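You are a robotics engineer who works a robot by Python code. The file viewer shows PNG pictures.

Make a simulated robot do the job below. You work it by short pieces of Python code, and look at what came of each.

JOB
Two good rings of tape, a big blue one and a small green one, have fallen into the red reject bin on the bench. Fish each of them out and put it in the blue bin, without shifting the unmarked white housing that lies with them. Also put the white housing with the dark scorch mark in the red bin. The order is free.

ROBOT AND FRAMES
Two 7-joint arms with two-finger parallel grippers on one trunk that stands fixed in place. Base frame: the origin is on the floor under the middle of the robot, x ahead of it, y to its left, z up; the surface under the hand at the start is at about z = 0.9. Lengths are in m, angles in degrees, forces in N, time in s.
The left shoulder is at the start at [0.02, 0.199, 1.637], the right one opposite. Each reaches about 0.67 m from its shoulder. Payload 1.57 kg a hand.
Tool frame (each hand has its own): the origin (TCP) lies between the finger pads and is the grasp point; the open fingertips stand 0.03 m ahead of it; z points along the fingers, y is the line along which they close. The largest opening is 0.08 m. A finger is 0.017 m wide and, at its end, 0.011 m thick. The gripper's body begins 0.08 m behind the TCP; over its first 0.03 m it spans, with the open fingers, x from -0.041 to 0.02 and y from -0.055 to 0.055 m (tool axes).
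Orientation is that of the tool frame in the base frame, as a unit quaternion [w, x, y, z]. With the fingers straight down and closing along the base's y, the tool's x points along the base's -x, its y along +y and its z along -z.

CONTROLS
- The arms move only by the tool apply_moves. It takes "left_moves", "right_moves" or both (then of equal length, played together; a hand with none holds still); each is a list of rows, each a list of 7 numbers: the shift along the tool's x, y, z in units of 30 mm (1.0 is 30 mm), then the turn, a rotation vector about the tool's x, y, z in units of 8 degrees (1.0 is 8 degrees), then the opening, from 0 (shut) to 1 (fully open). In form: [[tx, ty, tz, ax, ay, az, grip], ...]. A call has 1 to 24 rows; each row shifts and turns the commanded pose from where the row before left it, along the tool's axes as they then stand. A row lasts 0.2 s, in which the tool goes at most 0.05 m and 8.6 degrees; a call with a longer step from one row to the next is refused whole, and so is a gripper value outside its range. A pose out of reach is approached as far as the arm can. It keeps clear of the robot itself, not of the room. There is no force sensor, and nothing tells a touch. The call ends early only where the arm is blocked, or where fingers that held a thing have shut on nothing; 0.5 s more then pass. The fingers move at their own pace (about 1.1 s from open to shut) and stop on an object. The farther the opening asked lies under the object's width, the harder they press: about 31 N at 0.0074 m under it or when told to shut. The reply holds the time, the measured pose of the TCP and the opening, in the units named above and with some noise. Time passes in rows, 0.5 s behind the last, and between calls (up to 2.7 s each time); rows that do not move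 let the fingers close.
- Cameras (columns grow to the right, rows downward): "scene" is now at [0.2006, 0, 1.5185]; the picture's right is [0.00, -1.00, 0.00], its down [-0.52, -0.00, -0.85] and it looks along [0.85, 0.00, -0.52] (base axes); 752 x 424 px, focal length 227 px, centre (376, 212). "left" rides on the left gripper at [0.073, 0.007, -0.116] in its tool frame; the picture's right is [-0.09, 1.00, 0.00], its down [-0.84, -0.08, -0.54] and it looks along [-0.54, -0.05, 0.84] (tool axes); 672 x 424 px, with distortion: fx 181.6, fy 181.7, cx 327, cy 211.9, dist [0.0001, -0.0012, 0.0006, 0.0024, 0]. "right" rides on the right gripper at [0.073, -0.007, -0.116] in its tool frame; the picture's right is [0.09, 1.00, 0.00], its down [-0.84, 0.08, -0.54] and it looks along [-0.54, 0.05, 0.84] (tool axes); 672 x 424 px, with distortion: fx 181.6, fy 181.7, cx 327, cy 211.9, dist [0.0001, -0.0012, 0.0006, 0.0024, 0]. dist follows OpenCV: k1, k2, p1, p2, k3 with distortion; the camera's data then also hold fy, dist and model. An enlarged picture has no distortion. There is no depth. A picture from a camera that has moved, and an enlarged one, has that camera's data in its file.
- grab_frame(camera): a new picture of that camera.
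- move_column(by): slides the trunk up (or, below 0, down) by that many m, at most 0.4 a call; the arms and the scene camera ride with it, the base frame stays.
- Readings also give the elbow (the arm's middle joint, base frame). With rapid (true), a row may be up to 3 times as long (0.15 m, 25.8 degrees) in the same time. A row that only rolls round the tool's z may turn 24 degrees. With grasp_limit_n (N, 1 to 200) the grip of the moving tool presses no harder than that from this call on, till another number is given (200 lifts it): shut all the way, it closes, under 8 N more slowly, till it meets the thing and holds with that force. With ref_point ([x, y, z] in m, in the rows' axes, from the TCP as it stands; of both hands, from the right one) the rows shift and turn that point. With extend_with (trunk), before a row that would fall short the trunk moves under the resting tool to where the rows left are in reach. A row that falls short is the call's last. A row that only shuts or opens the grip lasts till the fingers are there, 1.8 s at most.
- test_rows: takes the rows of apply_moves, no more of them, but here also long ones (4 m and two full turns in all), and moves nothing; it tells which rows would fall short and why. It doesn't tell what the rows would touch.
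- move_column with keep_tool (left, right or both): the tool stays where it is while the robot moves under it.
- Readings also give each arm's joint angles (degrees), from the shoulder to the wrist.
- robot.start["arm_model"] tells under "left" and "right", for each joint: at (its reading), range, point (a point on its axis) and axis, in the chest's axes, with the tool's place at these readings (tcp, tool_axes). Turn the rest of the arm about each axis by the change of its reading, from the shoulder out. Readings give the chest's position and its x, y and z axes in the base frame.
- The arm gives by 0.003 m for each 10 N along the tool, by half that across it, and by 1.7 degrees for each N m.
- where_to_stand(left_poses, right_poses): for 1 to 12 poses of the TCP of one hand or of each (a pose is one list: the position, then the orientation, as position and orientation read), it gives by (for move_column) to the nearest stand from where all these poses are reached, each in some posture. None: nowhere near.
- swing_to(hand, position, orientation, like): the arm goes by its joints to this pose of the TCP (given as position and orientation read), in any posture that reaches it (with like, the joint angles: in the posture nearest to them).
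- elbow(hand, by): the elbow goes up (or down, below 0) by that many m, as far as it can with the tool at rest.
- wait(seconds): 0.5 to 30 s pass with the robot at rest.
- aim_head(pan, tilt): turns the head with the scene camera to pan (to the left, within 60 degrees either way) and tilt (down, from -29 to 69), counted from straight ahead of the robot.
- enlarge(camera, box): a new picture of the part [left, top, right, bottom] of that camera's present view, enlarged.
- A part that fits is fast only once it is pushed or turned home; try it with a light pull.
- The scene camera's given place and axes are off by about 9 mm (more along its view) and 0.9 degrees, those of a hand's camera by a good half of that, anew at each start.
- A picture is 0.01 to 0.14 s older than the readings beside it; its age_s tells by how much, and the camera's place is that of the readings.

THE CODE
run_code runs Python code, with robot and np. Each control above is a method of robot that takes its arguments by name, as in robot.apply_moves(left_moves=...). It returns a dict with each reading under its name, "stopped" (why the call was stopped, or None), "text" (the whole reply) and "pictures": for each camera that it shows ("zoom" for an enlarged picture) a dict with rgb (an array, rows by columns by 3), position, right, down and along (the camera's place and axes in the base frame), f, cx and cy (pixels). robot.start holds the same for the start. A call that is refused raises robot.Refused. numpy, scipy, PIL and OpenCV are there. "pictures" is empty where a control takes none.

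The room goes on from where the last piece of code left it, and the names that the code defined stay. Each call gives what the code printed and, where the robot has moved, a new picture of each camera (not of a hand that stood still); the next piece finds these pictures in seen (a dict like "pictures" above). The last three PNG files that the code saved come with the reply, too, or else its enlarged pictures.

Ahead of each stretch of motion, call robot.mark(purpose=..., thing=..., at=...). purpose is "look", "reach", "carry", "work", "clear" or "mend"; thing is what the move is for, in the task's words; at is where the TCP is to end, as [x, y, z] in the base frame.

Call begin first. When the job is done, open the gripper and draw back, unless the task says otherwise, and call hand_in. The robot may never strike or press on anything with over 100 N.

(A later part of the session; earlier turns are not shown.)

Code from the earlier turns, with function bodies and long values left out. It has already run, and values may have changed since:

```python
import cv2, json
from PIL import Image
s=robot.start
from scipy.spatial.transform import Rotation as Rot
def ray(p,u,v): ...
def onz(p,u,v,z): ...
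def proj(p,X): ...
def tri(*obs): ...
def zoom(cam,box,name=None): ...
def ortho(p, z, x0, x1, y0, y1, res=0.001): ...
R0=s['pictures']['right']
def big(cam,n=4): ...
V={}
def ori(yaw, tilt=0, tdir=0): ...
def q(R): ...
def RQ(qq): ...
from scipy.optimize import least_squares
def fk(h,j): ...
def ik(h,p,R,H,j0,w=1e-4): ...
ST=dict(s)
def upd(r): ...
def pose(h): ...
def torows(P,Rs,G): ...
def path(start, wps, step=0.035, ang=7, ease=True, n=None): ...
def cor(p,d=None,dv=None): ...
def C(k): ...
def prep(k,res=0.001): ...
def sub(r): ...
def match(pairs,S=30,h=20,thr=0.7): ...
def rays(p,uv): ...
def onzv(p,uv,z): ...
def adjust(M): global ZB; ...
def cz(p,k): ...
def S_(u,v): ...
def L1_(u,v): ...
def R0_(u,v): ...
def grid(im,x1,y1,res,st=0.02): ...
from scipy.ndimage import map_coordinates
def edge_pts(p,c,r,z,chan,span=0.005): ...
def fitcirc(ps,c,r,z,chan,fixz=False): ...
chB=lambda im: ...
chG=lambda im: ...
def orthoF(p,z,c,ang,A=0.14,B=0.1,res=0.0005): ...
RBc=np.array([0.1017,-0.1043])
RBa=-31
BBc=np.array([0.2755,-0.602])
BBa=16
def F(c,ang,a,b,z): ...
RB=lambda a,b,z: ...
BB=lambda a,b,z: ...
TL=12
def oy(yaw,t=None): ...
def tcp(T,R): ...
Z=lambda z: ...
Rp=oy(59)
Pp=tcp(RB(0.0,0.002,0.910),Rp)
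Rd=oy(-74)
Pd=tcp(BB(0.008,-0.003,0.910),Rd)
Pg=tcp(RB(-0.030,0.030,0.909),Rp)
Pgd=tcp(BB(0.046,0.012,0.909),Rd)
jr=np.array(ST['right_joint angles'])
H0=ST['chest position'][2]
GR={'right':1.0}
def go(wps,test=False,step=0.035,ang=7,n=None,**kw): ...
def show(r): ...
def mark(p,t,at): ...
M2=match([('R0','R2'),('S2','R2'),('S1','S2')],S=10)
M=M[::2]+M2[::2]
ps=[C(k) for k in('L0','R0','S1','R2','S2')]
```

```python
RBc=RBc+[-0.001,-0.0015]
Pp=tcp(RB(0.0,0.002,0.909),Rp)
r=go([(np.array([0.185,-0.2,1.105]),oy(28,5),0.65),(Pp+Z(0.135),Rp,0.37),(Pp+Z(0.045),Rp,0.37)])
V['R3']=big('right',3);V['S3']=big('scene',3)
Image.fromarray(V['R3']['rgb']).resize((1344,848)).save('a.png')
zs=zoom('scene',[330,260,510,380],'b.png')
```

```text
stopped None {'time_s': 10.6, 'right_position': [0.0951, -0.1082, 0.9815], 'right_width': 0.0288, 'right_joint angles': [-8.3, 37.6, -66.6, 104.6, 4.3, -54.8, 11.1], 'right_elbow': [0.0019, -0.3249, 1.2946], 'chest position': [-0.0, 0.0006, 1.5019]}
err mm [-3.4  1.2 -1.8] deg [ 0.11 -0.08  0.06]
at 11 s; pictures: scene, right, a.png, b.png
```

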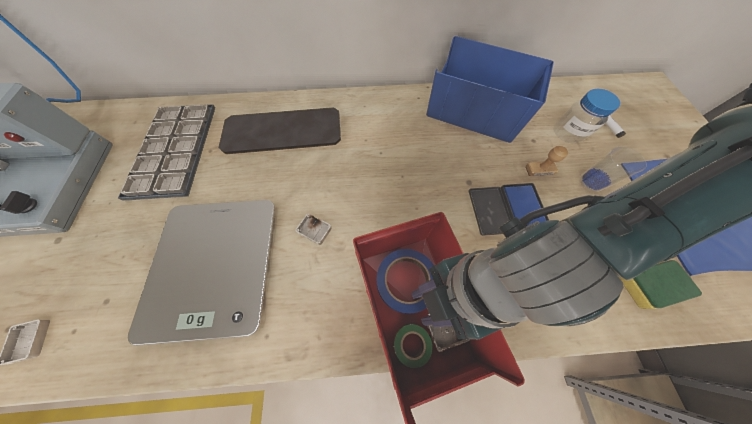

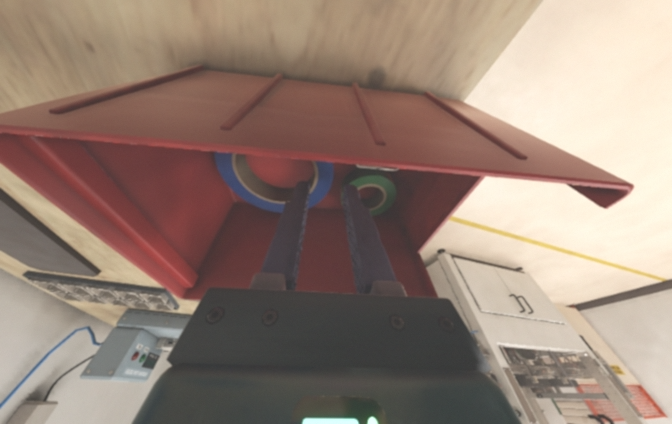

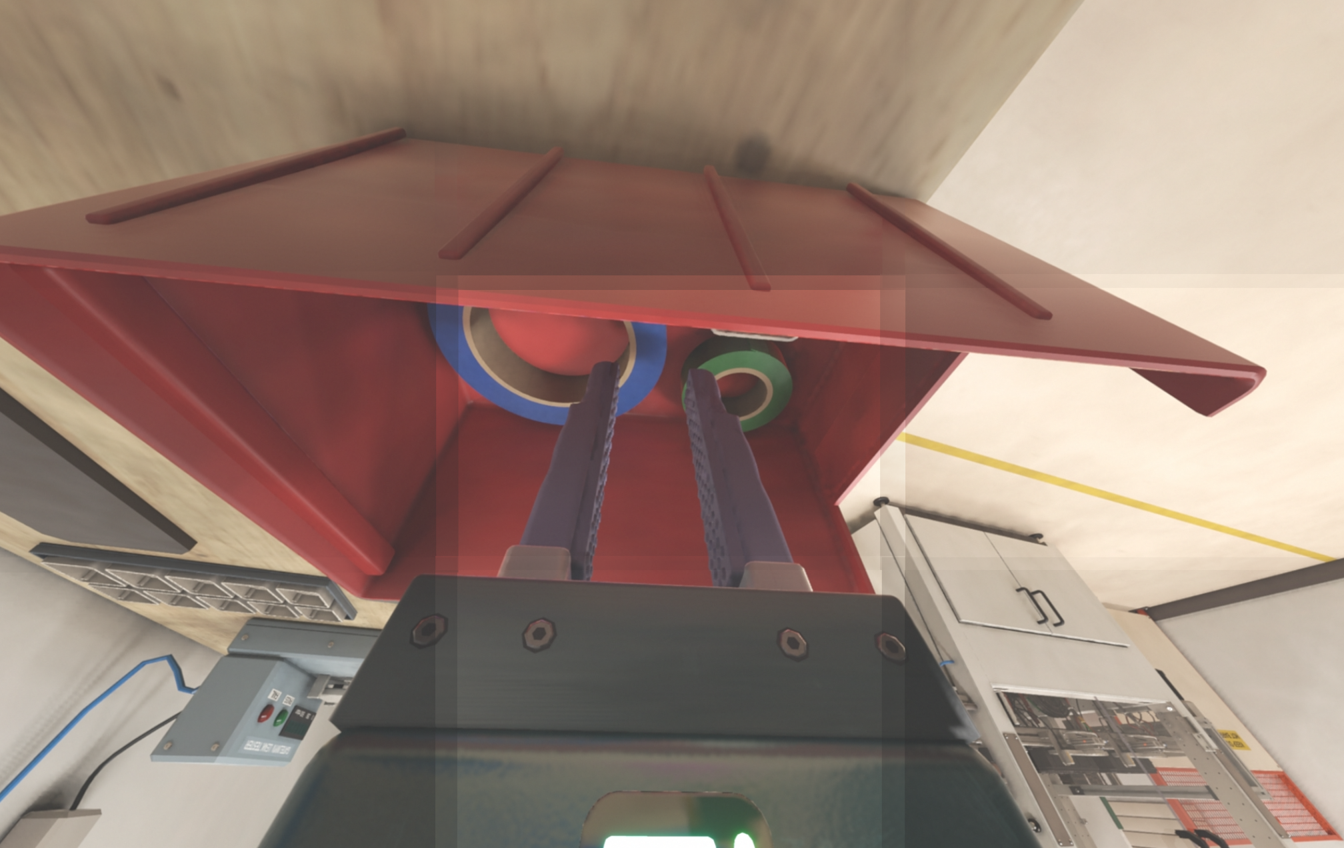

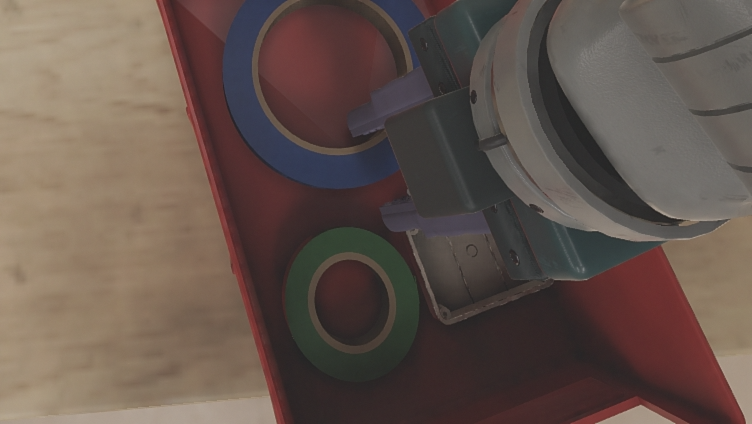

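```python
def camR(p): 
    U,_,Vt=np.linalg.svd(np.stack([p['right'],p['down'],p['along']],1));return Rot.from_matrix(U@Vt)
pr=r['pictures']['right'];P,R=pose('right')
print('mount',R.inv().apply(pr['position']-P),RQ(s['right_orientation']).inv().apply(R0['position']-np.array(s['right_position'])))
print(pr['position'],V['R3']['position'],seen['right']['position'])
def tips(P,R,w,z=0.03):
    return [P+R.apply([[x,sg*(w/2+t),z] for x,t in[(-.0085,0),(.0085,0),(.0085,.011),(-.0085,.011)]]) for sg in(1,-1)]
def circ(c,r,z): t=np.radians(np.arange(0,360,5));return np.stack([c[0]+r*np.cos(t),c[1]+r*np.sin(t),t*0+z],1)
def draw(p,polys,k=2,gain=1.4):
    im=cv2.resize((p['rgb']*gain).clip(0,255).astype(np.uint8),None,fx=k,fy=k,interpolation=cv2.INTER_CUBIC)
    for X,col in polys: cv2.polylines(im,[((proj(p,X)+0.5)*k*16).astype(np.int32)],True,col,1,cv2.LINE_AA,4)
    return im
bc=(0.1406,-0.130);gc=(0.0699,-0.0541)
hs=np.array([RB(a,b,0.917) for a,b in[(-.030,-.007),(-.030,-.066),(-.076,-.066),(-.076,-.007)]])
polys=[(t,(255,255,0)) for t in tips(P,R,0.0288)]+[(t,(0,255,255)) for t in tips(Pp,Rp,0.0288)]+[(circ(bc,.0413,.928),(255,255,255)),(circ(gc,.0206,.922),(255,255,255)),(hs,(255,0,255))]
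zr=zoom('right',[262,130,422,231])
Image.fromarray(draw(cz(zr,'R2'),polys)).save('a.png');Image.fromarray(draw(cz(zs,'S2'),polys,gain=1.8)).save('b.png')
```

```text
Traceback (most recent call last):
  File "code17", line 4, in <module>
    pr=r['pictures']['right'];P,R=pose('right')
       ~~~~~~~~~~~~~^^^^^^^^^
KeyError: 'right'
at 11 s; pictures: none, as the robot has not moved
```

```python
P,R=pose('right')
print('mount',R.inv().apply(V['R3']['position']-P),RQ(s['right_orientation']).inv().apply(R0['position']-np.array(s['right_position'])))
def tips(P,R,w,z=0.03):
    return [P+R.apply([[x,sg*(w/2+t),z] for x,t in[(-.0085,0),(.0085,0),(.0085,.011),(-.0085,.011)]]) for sg in(1,-1)]
def circ(c,r,z): t=np.radians(np.arange(0,360,5));return np.stack([c[0]+r*np.cos(t),c[1]+r*np.sin(t),t*0+z],1)
def draw(p,polys,k=2,gain=1.4):
    im=cv2.resize((p['rgb']*gain).clip(0,255).astype(np.uint8),None,fx=k,fy=k,interpolation=cv2.INTER_CUBIC)
    for X,col in polys: cv2.polylines(im,[((proj(p,X)+0.5)*k*16).astype(np.int32)],True,col,1,cv2.LINE_AA,4)
    return im
bc=(0.1406,-0.130);gc=(0.0699,-0.0541)
hs=np.array([RB(a,b,0.917) for a,b in[(-.030,-.007),(-.030,-.066),(-.076,-.066),(-.076,-.007)]])
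polys=[(t,(255,255,0)) for t in tips(P,R,0.0288)]+[(t,(0,255,255)) for t in tips(Pp,Rp,0.0288)]+[(circ(bc,.0413,.928),(255,255,255)),(circ(gc,.0206,.922),(255,255,255)),(hs,(255,0,255))]
zr=zoom('right',[262,130,422,231])
Image.fromarray(draw(cz(zr,'R2'),polys)).save('a.png');Image.fromarray(draw(cz(zs,'S2'),polys,gain=1.8)).save('b.png')
```

```text
mount [ 0.07468984 -0.00661676 -0.11578802] [ 0.0736     -0.00623259 -0.11628777]
at 11 s; pictures: a.png, b.png
```

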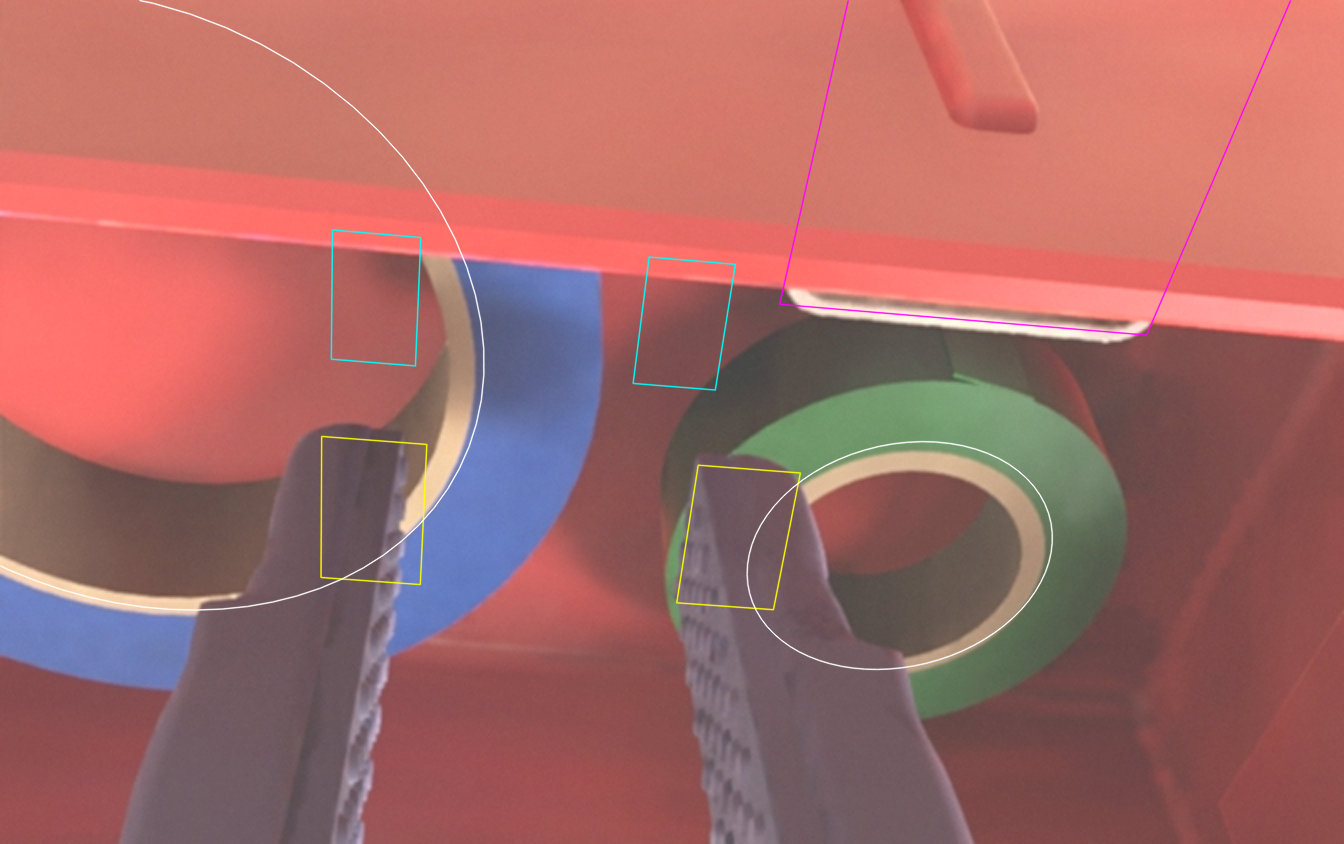

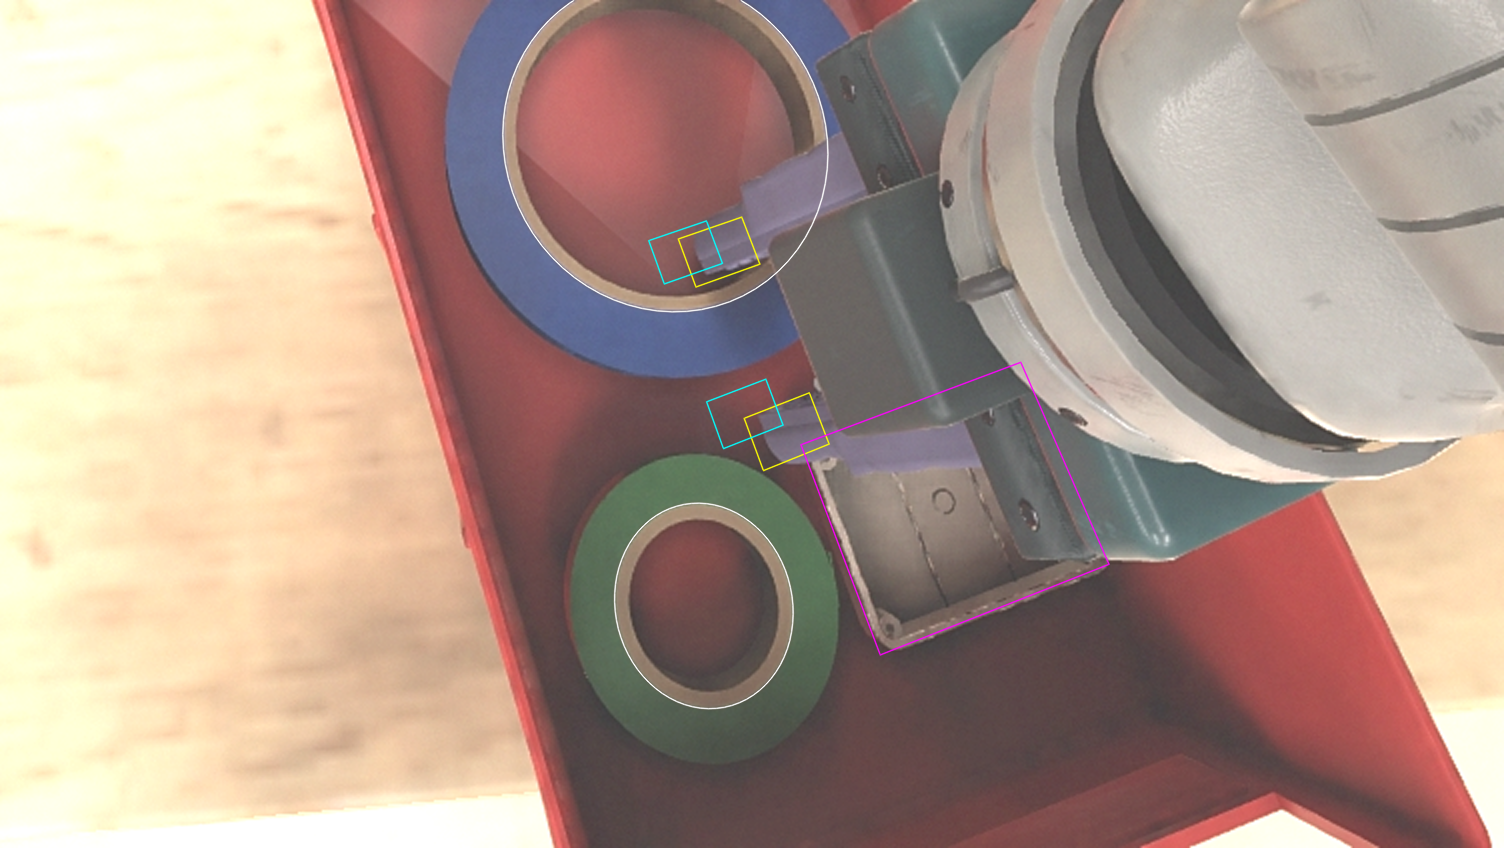

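```python
Pp=tcp(RB(0.002,0.0015,0.909),Rp)
mark('reach','big blue ring of tape',Pp)
r=go([(Pp+Z(0.024),Rp,0.37)],n=2)
P,R=pose('right')
if np.linalg.norm((P-Pp)[:2])<0.002:
    r=go([(Pp,Rp,0.37)],n=2)
zs=zoom('scene',[330,260,510,380]);P,R=pose('right')
polys=[(t,(255,255,0)) for t in tips(P,R,0.0288)]+[(circ(bc,.0413,.928),(255,255,255)),(circ(gc,.0206,.922),(255,255,255)),(hs,(255,0,255))]
Image.fromarray(draw(cz(zs,'S2'),polys,gain=1.8)).save('b.png')
```

```text
stopped None {'time_s': 11.5, 'right_position': [0.1008, -0.1102, 0.9631], 'right_width': 0.0288, 'right_joint angles': [-6.9, 35.3, -66.7, 97.6, 5.4, -50.5, 9.8], 'right_elbow': [0.0056, -0.3168, 1.2943], 'chest position': [-0.0, 0.0006, 1.5019]}
err mm [0.8 0.7 0.8] deg [ 0.11 -0.08  0.06]
stopped None {'time_s': 12.4, 'right_position': [0.0996, -0.1126, 0.9377], 'right_width': 0.0288, 'right_joint angles': [-5.9, 31.8, -67.2, 88.5, 5.6, -45.4, 8.8], 'right_elbow': [0.0083, -0.3058, 1.2854], 'chest position': [-0.0, 0.0006, 1.5019]}
err mm [-0.4 -1.7 -0.6] deg [-0.11  0.33 -0.07]
at 12 s; pictures: scene, right, b.png
```

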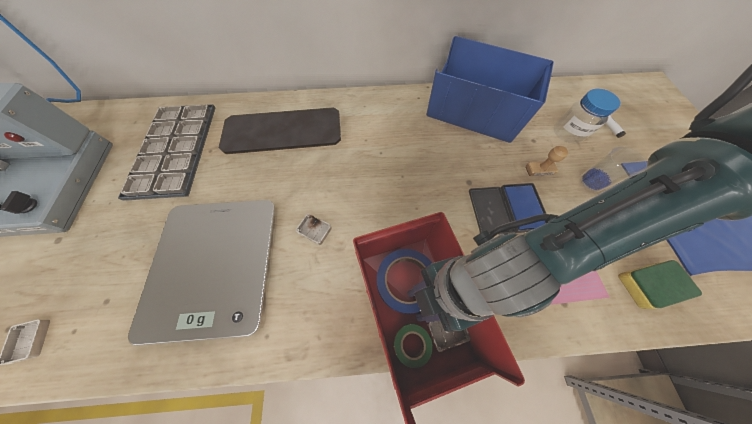

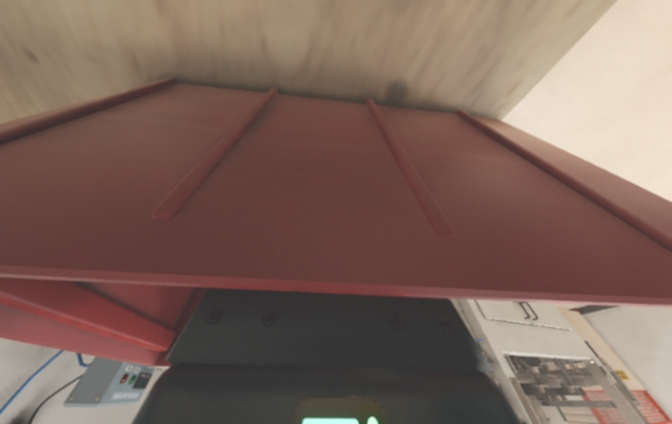

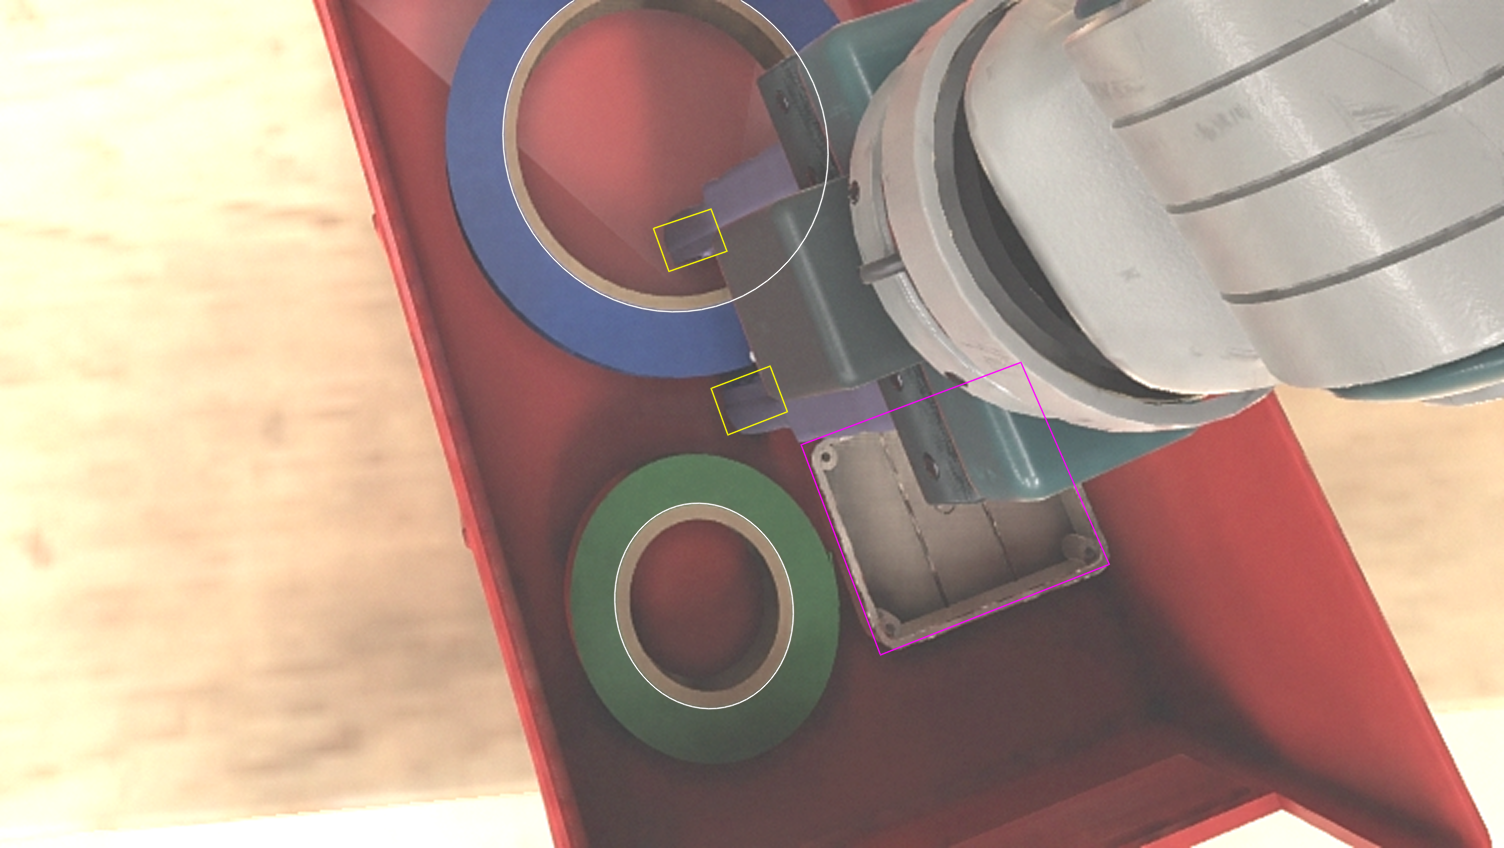

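```python
def grip(g,**kw):
    GR['right']=g;return show(robot.apply_moves(right_moves=[[0,0,0,0,0,0,g]],**kw))
grip(0.0)
zs=zoom('scene',[330,245,540,380]);P,R=pose('right');Pgrasp=(P,R)
p=cz(zs,'S2');print(fitcirc([p],bc,0.0413,0.9279,chB,True))
polys=[(t,(255,255,0)) for t in tips(P,R,ST['right_width'])]+[(circ(bc,.0413,.928),(255,255,255)),(circ(gc,.0206,.922),(255,255,255)),(hs,(255,0,255))]
Image.fromarray(draw(p,polys,gain=1.8)).save('b.png')
```

```text
stopped None {'time_s': 13.1, 'right_position': [0.1007, -0.1123, 0.9383], 'right_width': 0.0182, 'right_joint angles': [-5.8, 31.9, -67.2, 88.6, 5.8, -45.4, 8.7], 'right_elbow': [0.0065, -0.3068, 1.288], 'chest position': [-0.0, 0.0006, 1.5019]}
(array([ 0.1409, -0.1348,  0.9279,  0.0411]), np.float64(0.00035), [61])
at 13 s; pictures: scene, right, b.png
```

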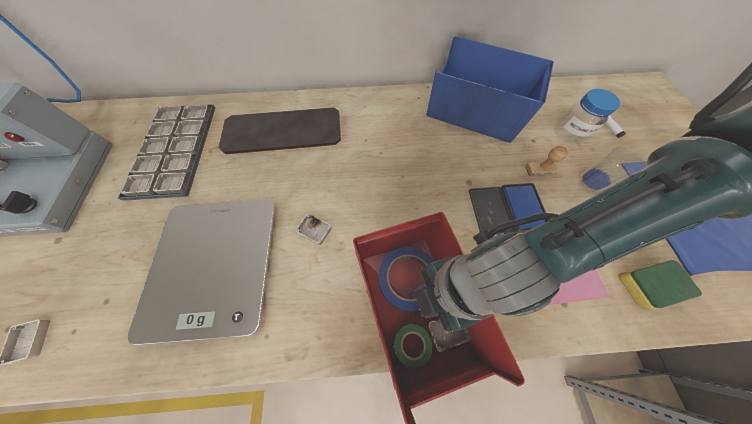

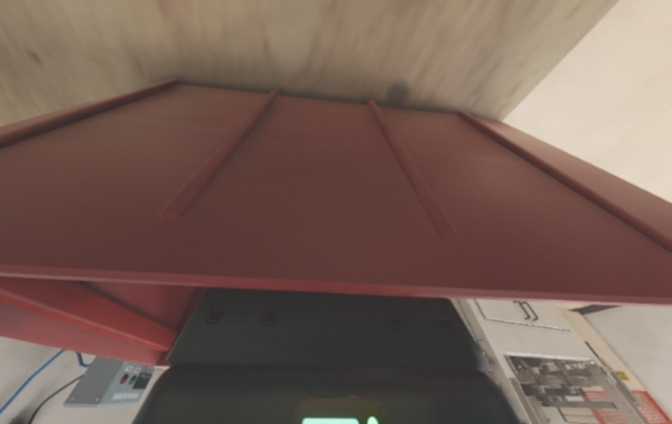

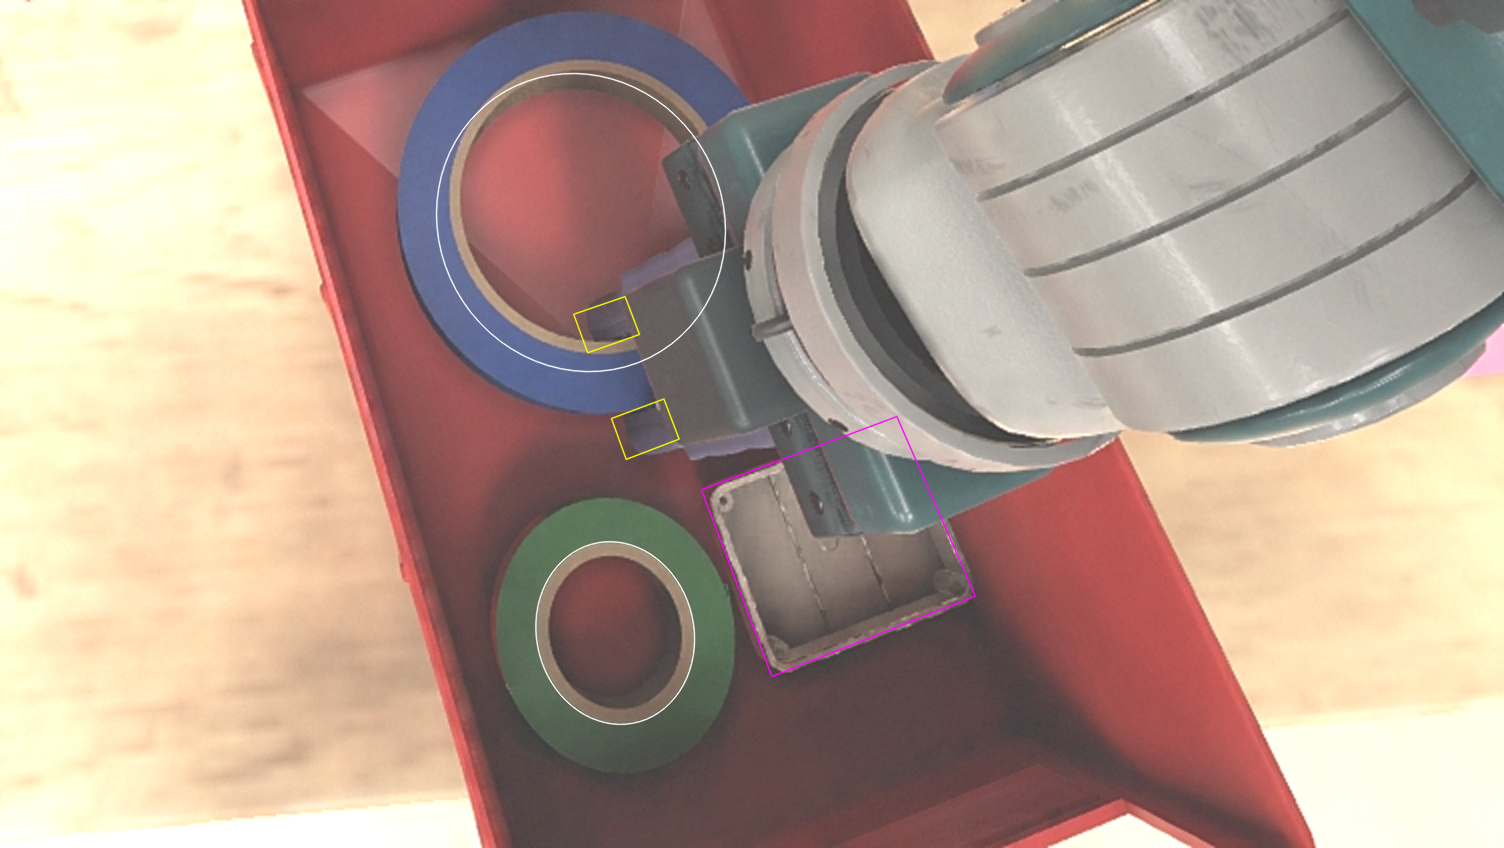

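```python
dRB=lambda a,b,z:RB(a,b,z)-RB(0,0,0)
dBB=lambda a,b,z:BB(a,b,z)-BB(0,0,0)
mark('carry','big blue ring of tape',Pd)
r=go([(P+dRB(-0.003,0.002,0.03),Rp,0),(P+dRB(-0.016,0.004,0.08),Rp,0),(P+dRB(-0.016,0.004,0.155),Rp,0)],step=0.03)
zl=zoom('left',[190,100,350,201]);Image.fromarray(zl['rgb'][::-1,::-1]).save('a.png')
```

```text
stopped None {'time_s': 14.9, 'right_position': [0.091, -0.1011, 1.0933], 'right_width': 0.0183, 'right_joint angles': [-11.1, 44.0, -63.9, 137.6, 4.5, -81.3, 12.9], 'right_elbow': [-0.0064, -0.3473, 1.3132], 'chest position': [-0.0, 0.0006, 1.5019]}
err mm [ 2.  -0.5  0. ] deg [-0.08 -0.18 -0.12]
at 15 s; pictures: scene, right, a.png
```

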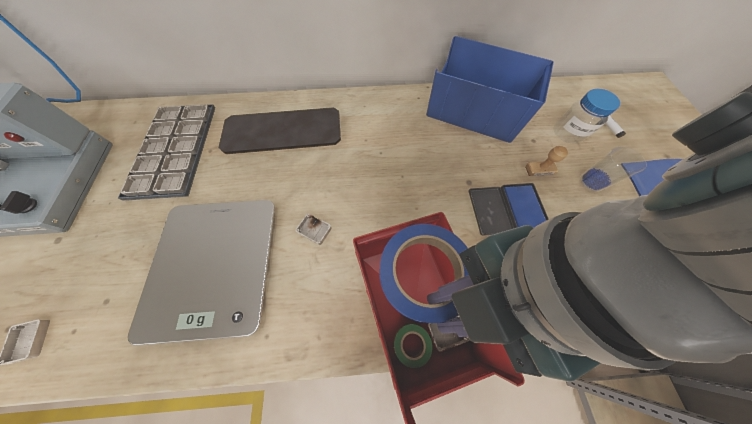

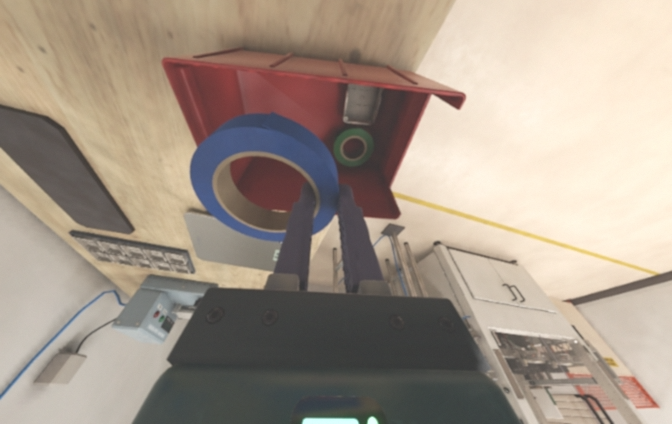

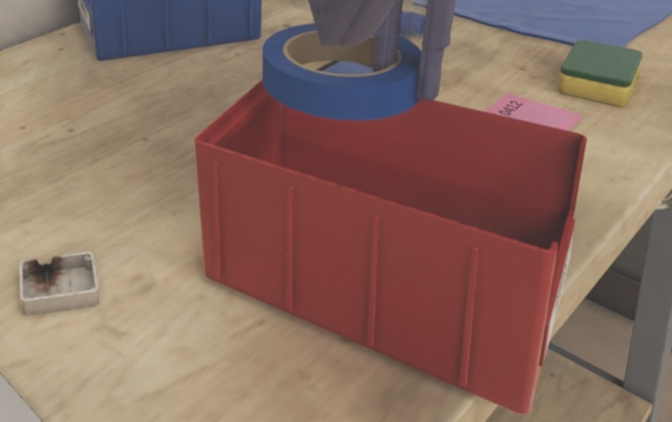

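```python
def circ3(x,r,t):
    Rc=Rot.from_rotvec([x[3],x[4],0]);r=np.asarray(r);return x[:3]+Rc.apply(np.stack([r*np.cos(t),r*np.sin(t),0*r*t],1))
def fit3(ps,x,r,chan,spans=(0.009,0.004)):
    x=np.array(x,float)
    for span in spans:
        E=[]
        for p in ps:
            g=chan(p['rgb'].astype(float));out=[]
            for t in np.radians(np.arange(0,360,4)):
                uv=proj(p,circ3(x,np.linspace(r-span,r+span,81),t))
                if uv.min()<2 or uv[:,0].max()>g.shape[1]-2 or uv[:,1].max()>g.shape[0]-2: continue
                v=map_coordinates(g,[uv[:,1],uv[:,0]],order=1);d=np.convolve(np.gradient(v),np.hanning(11),'same');i=d[5:-5].argmax()+5
                if d[i]>0.15: out.append(uv[i])
            E.append(np.array(out))
        def f(x):
            n=Rot.from_rotvec([x[3],x[4],0]).apply([0,0,1]);o=[]
            for p,e in zip(ps,E):
                d=rays(p,e);X=p['position']+d*(((x[:3]-p['position'])@n)/(d@n))[:,None];o.append(np.linalg.norm(X-x[:3],axis=1)-r)
            return np.concatenate(o)
        o=least_squares(f,x,loss='cauchy',f_scale=0.0005,x_scale=[1,1,1,20,20]);x=o.x
    print('ctr',x[:3].round(4),'tilt',np.degrees(x[3:]).round(1),'res',np.median(abs(o.fun)).round(5),[len(e) for e in E]);return x
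zr=cz(zoom('right',[170,100,400,245]),'R2');zs=cz(zoom('scene',[340,215,560,339]),'S2')
P,R=pose('right');x0=np.r_[np.array([0.1409,-0.1348,0.9279])+P-Pgrasp[0],0,0];print(x0)
xr=fit3([zr,zs],x0,0.0412,chB);fit3([zr],x0,0.0412,chB)
t=np.radians(np.arange(0,360,5));xb=xr.copy();xb[:3]-=Rot.from_rotvec([xr[3],xr[4],0]).apply([0,0,.025])
polys=[(circ3(xr,0.0412,t),(255,255,255)),(circ3(xr,0.056,t),(255,255,255)),(circ3(xb,0.056,t),(255,255,0))]
Image.fromarray(draw(zr,polys,gain=1.2)).save('a.png');Image.fromarray(draw(cz(zl,'L1'),polys,gain=1.2)[::-1,::-1]).save('b.png')
print('green',fitcirc([zr,C('R3'),C('R2'),C('R0')],gc,0.0205,0.922,chG),fitcirc([zr,C('S2'),C('R2'),C('L0')],gc,0.0205,0.922,chG))
```

```text
[ 0.1312 -0.1236  1.0829  0.      0.    ]
ctr [ 0.1314 -0.1241  1.0871] tilt [-0.6 -0.6] res 0.00037 [81, 78]
ctr [ 0.1334 -0.1239  1.0856] tilt [ 0.4 -0.4] res 3e-05 [80]
green (array([ 0.0707, -0.0556,  0.9246,  0.0204]), np.float64(0.00037), [72, 53, 72, 72]) (array([ 0.07  , -0.0541,  0.9219,  0.0206]), np.float64(0.00018), [72, 72, 72, 72])
at 15 s; pictures: a.png, b.png
```

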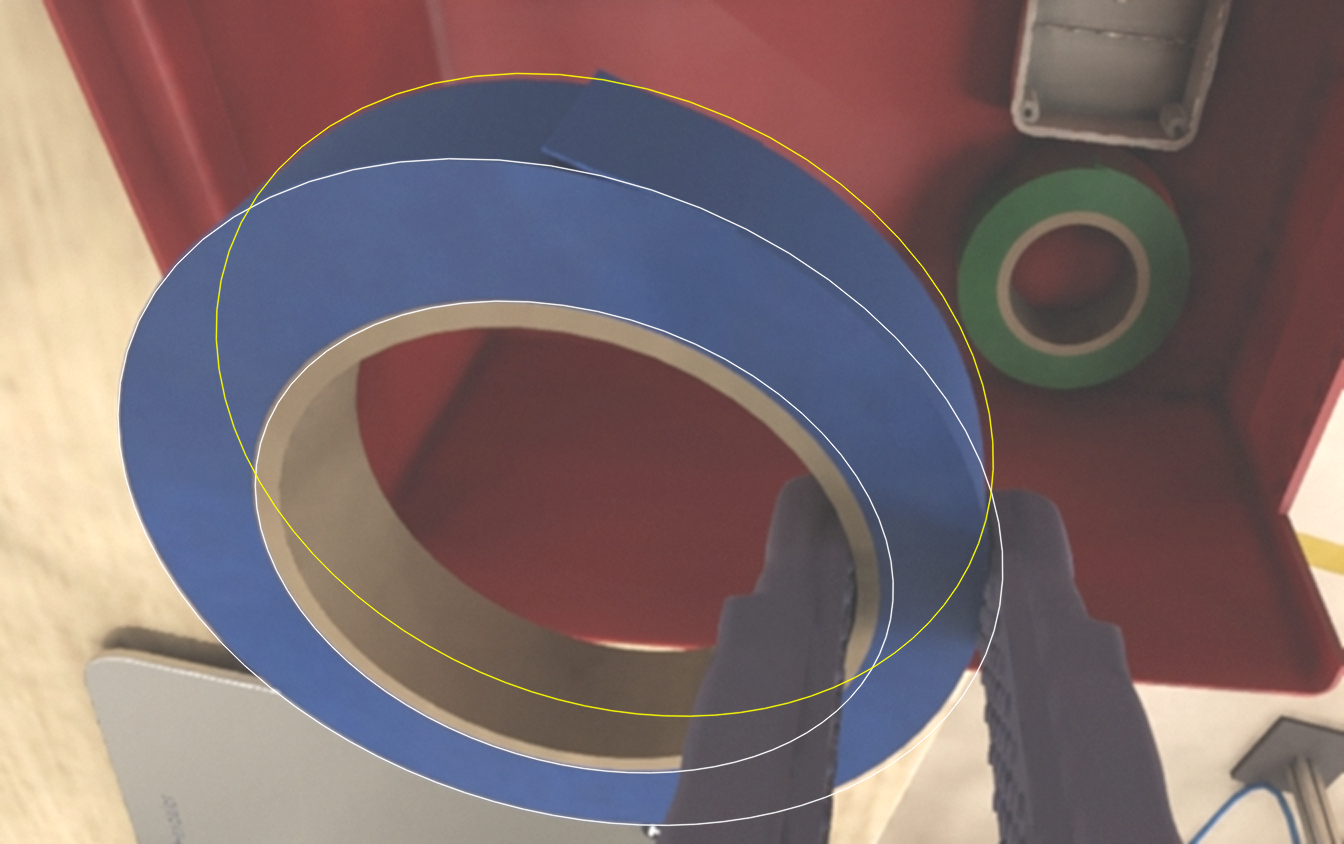

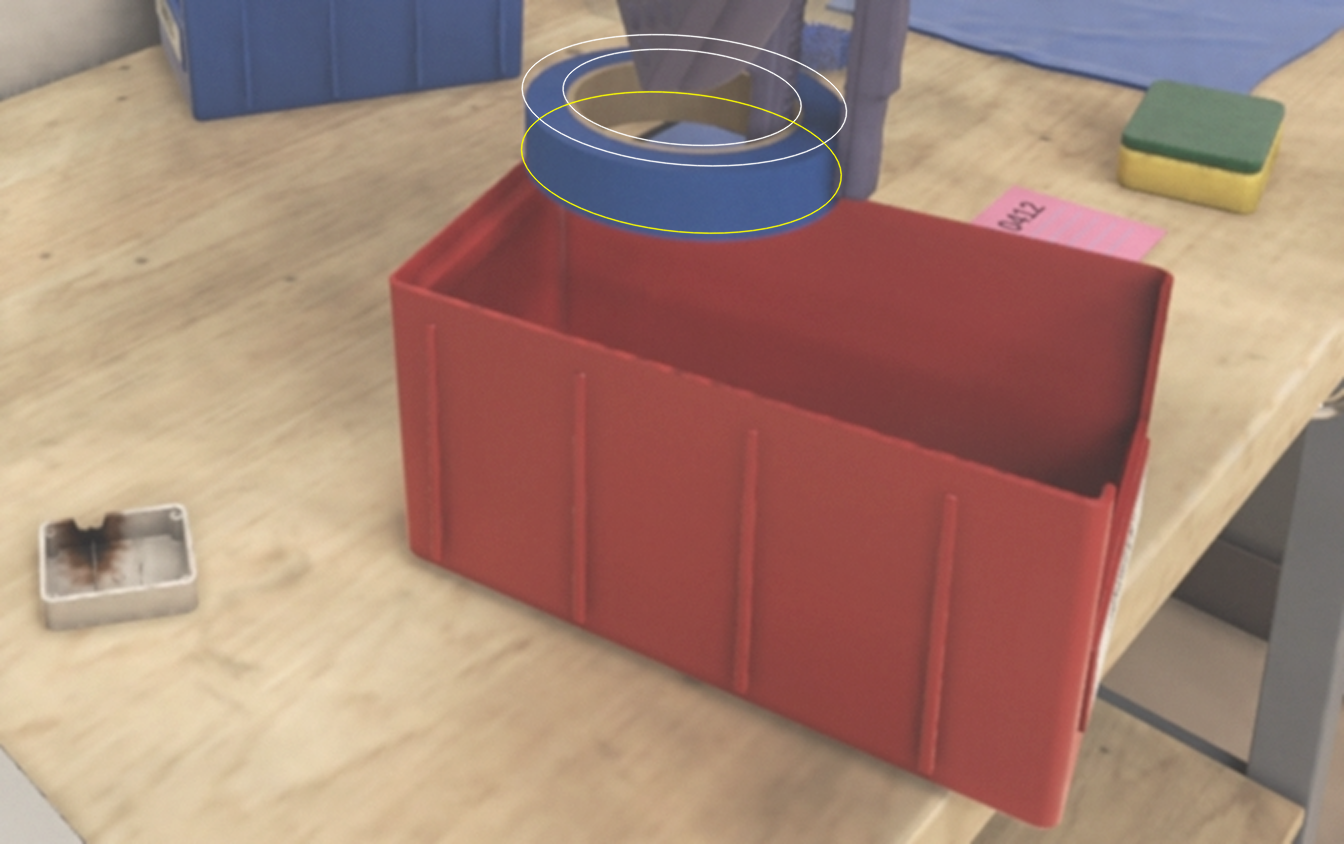

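```python
offB=Pgrasp[1].inv().apply(np.array([0.1409,-0.1348,0.9279])-Pgrasp[0])
BBc=np.array([0.2755,-0.605])
Pd=BB(-0.037,0,0.9279)-Rd.apply(offB);print(Pd)
mark('carry','big blue ring of tape',Pd)
r=go([(np.array([0.225,-0.29,1.125]),oy(0),0),(Pd+Z(0.235),Rd,0)],step=0.04,ang=8)
if r and not r['stopped']:
    show(robot.move_column(by=-0.095))
    V['R4']=big('right',3);V['S4']=big('scene',3)
    Image.fromarray(np.hstack([orthoF(C(k),1.0225,BBc,BBa) for k in('R0','R2','R4','S4')])).save('b.png')
```

```text
[ 0.28387069 -0.6010888   0.93794348]
stopped stopped in row 5 (right hand): the held thing left the tool; the commanded pose is now the measured one {'time_s': 16.2, 'right_position': [0.1685, -0.1869, 1.1089], 'right_width': 0.0, 'right_joint angles': [-9.6, 58.5, -44.3, 137.1, 22.6, -73.8, 32.9], 'right_elbow': [0.0134, -0.3925, 1.3591], 'chest position': [-0.0, 0.0006, 1.5017]}
time_s: 16.2
left_position: [0.2502, 0.2696, 1.2868]
left_orientation: [0.264, 0.604, 0.719, -0.221]
left_width: 0.0799
left_joint angles: [44.8, 98.6, -63.2, 113.6, 130.9, -58.5, -82.3]
left_elbow: [0.0186, 0.4383, 1.519]
right_position: [0.1685, -0.1869, 1.1089]
right_orientation: [0.102, -0.256, 0.961, 0.026]
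right_width: 0.0
right_joint angles: [-9.6, 58.5, -44.3, 137.1, 22.6, -73.8, 32.9]
right_elbow: [0.0134, -0.3925, 1.3591]
right joints allow a turn about the tool's z of: [210.0, -230.0]
trunk travel left (down, up): [-0.877, 0.363]
chest position: [-0.0, 0.0006, 1.5017]
chest axes: [[1.0, 0.0, 0.0], [0.0, 1.0, 0.0], [0.0, 0.0, 1.0]]
head pan, tilt: [-49.9, 65.0]
stopped in row 5 (right hand): the held thing left the tool; the commanded pose is now the measured one
err mm [-115.4  414.2  -64. ] deg [-1.7000e-01 -3.0000e-02  1.0382e+02]
at 16 s; pictures: scene, right
```

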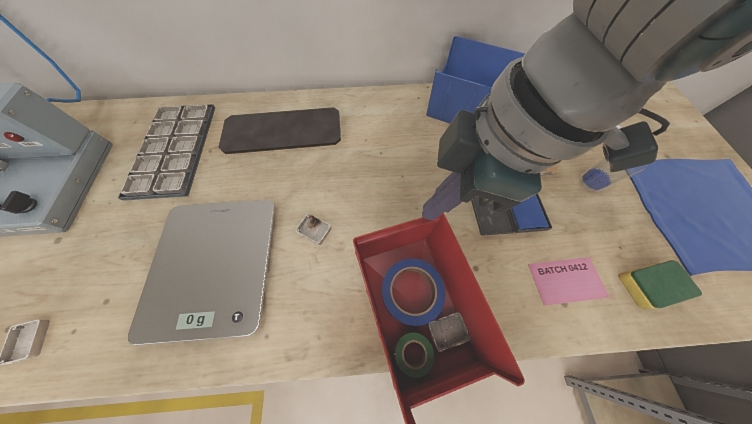

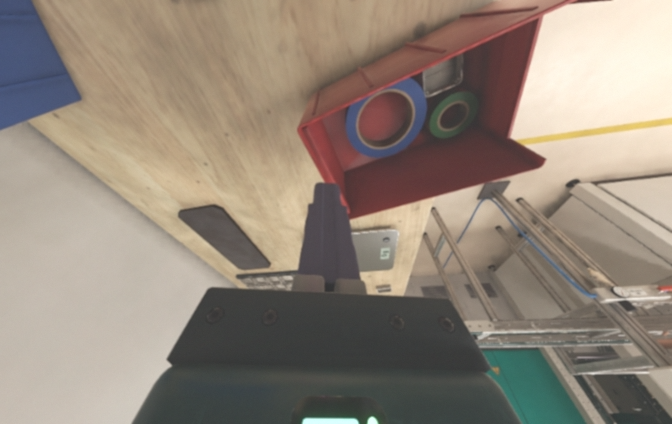

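```python
zs=cz(zoom('scene',[330,245,540,385]),'S2');zr=cz(zoom('right',[320,35,510,175]),'R2')
Image.fromarray(draw(zs,[(circ(bc,.0413,.928),(255,255,255)),(circ(gc,.0206,.922),(255,255,255)),(hs,(255,0,255))],gain=1.8)).save('a.png')
Image.fromarray(draw(zr,[],gain=1.3)).save('b.png')
Image.fromarray((np.hstack([orthoF(p,0.917,RBc,RBa,res=0.0004) for p in(C('S2'),zs,zr)])*1.5).clip(0,255).astype(np.uint8)).save('c.png')
```

```text
at 16 s; pictures: a.png, b.png, c.png
```

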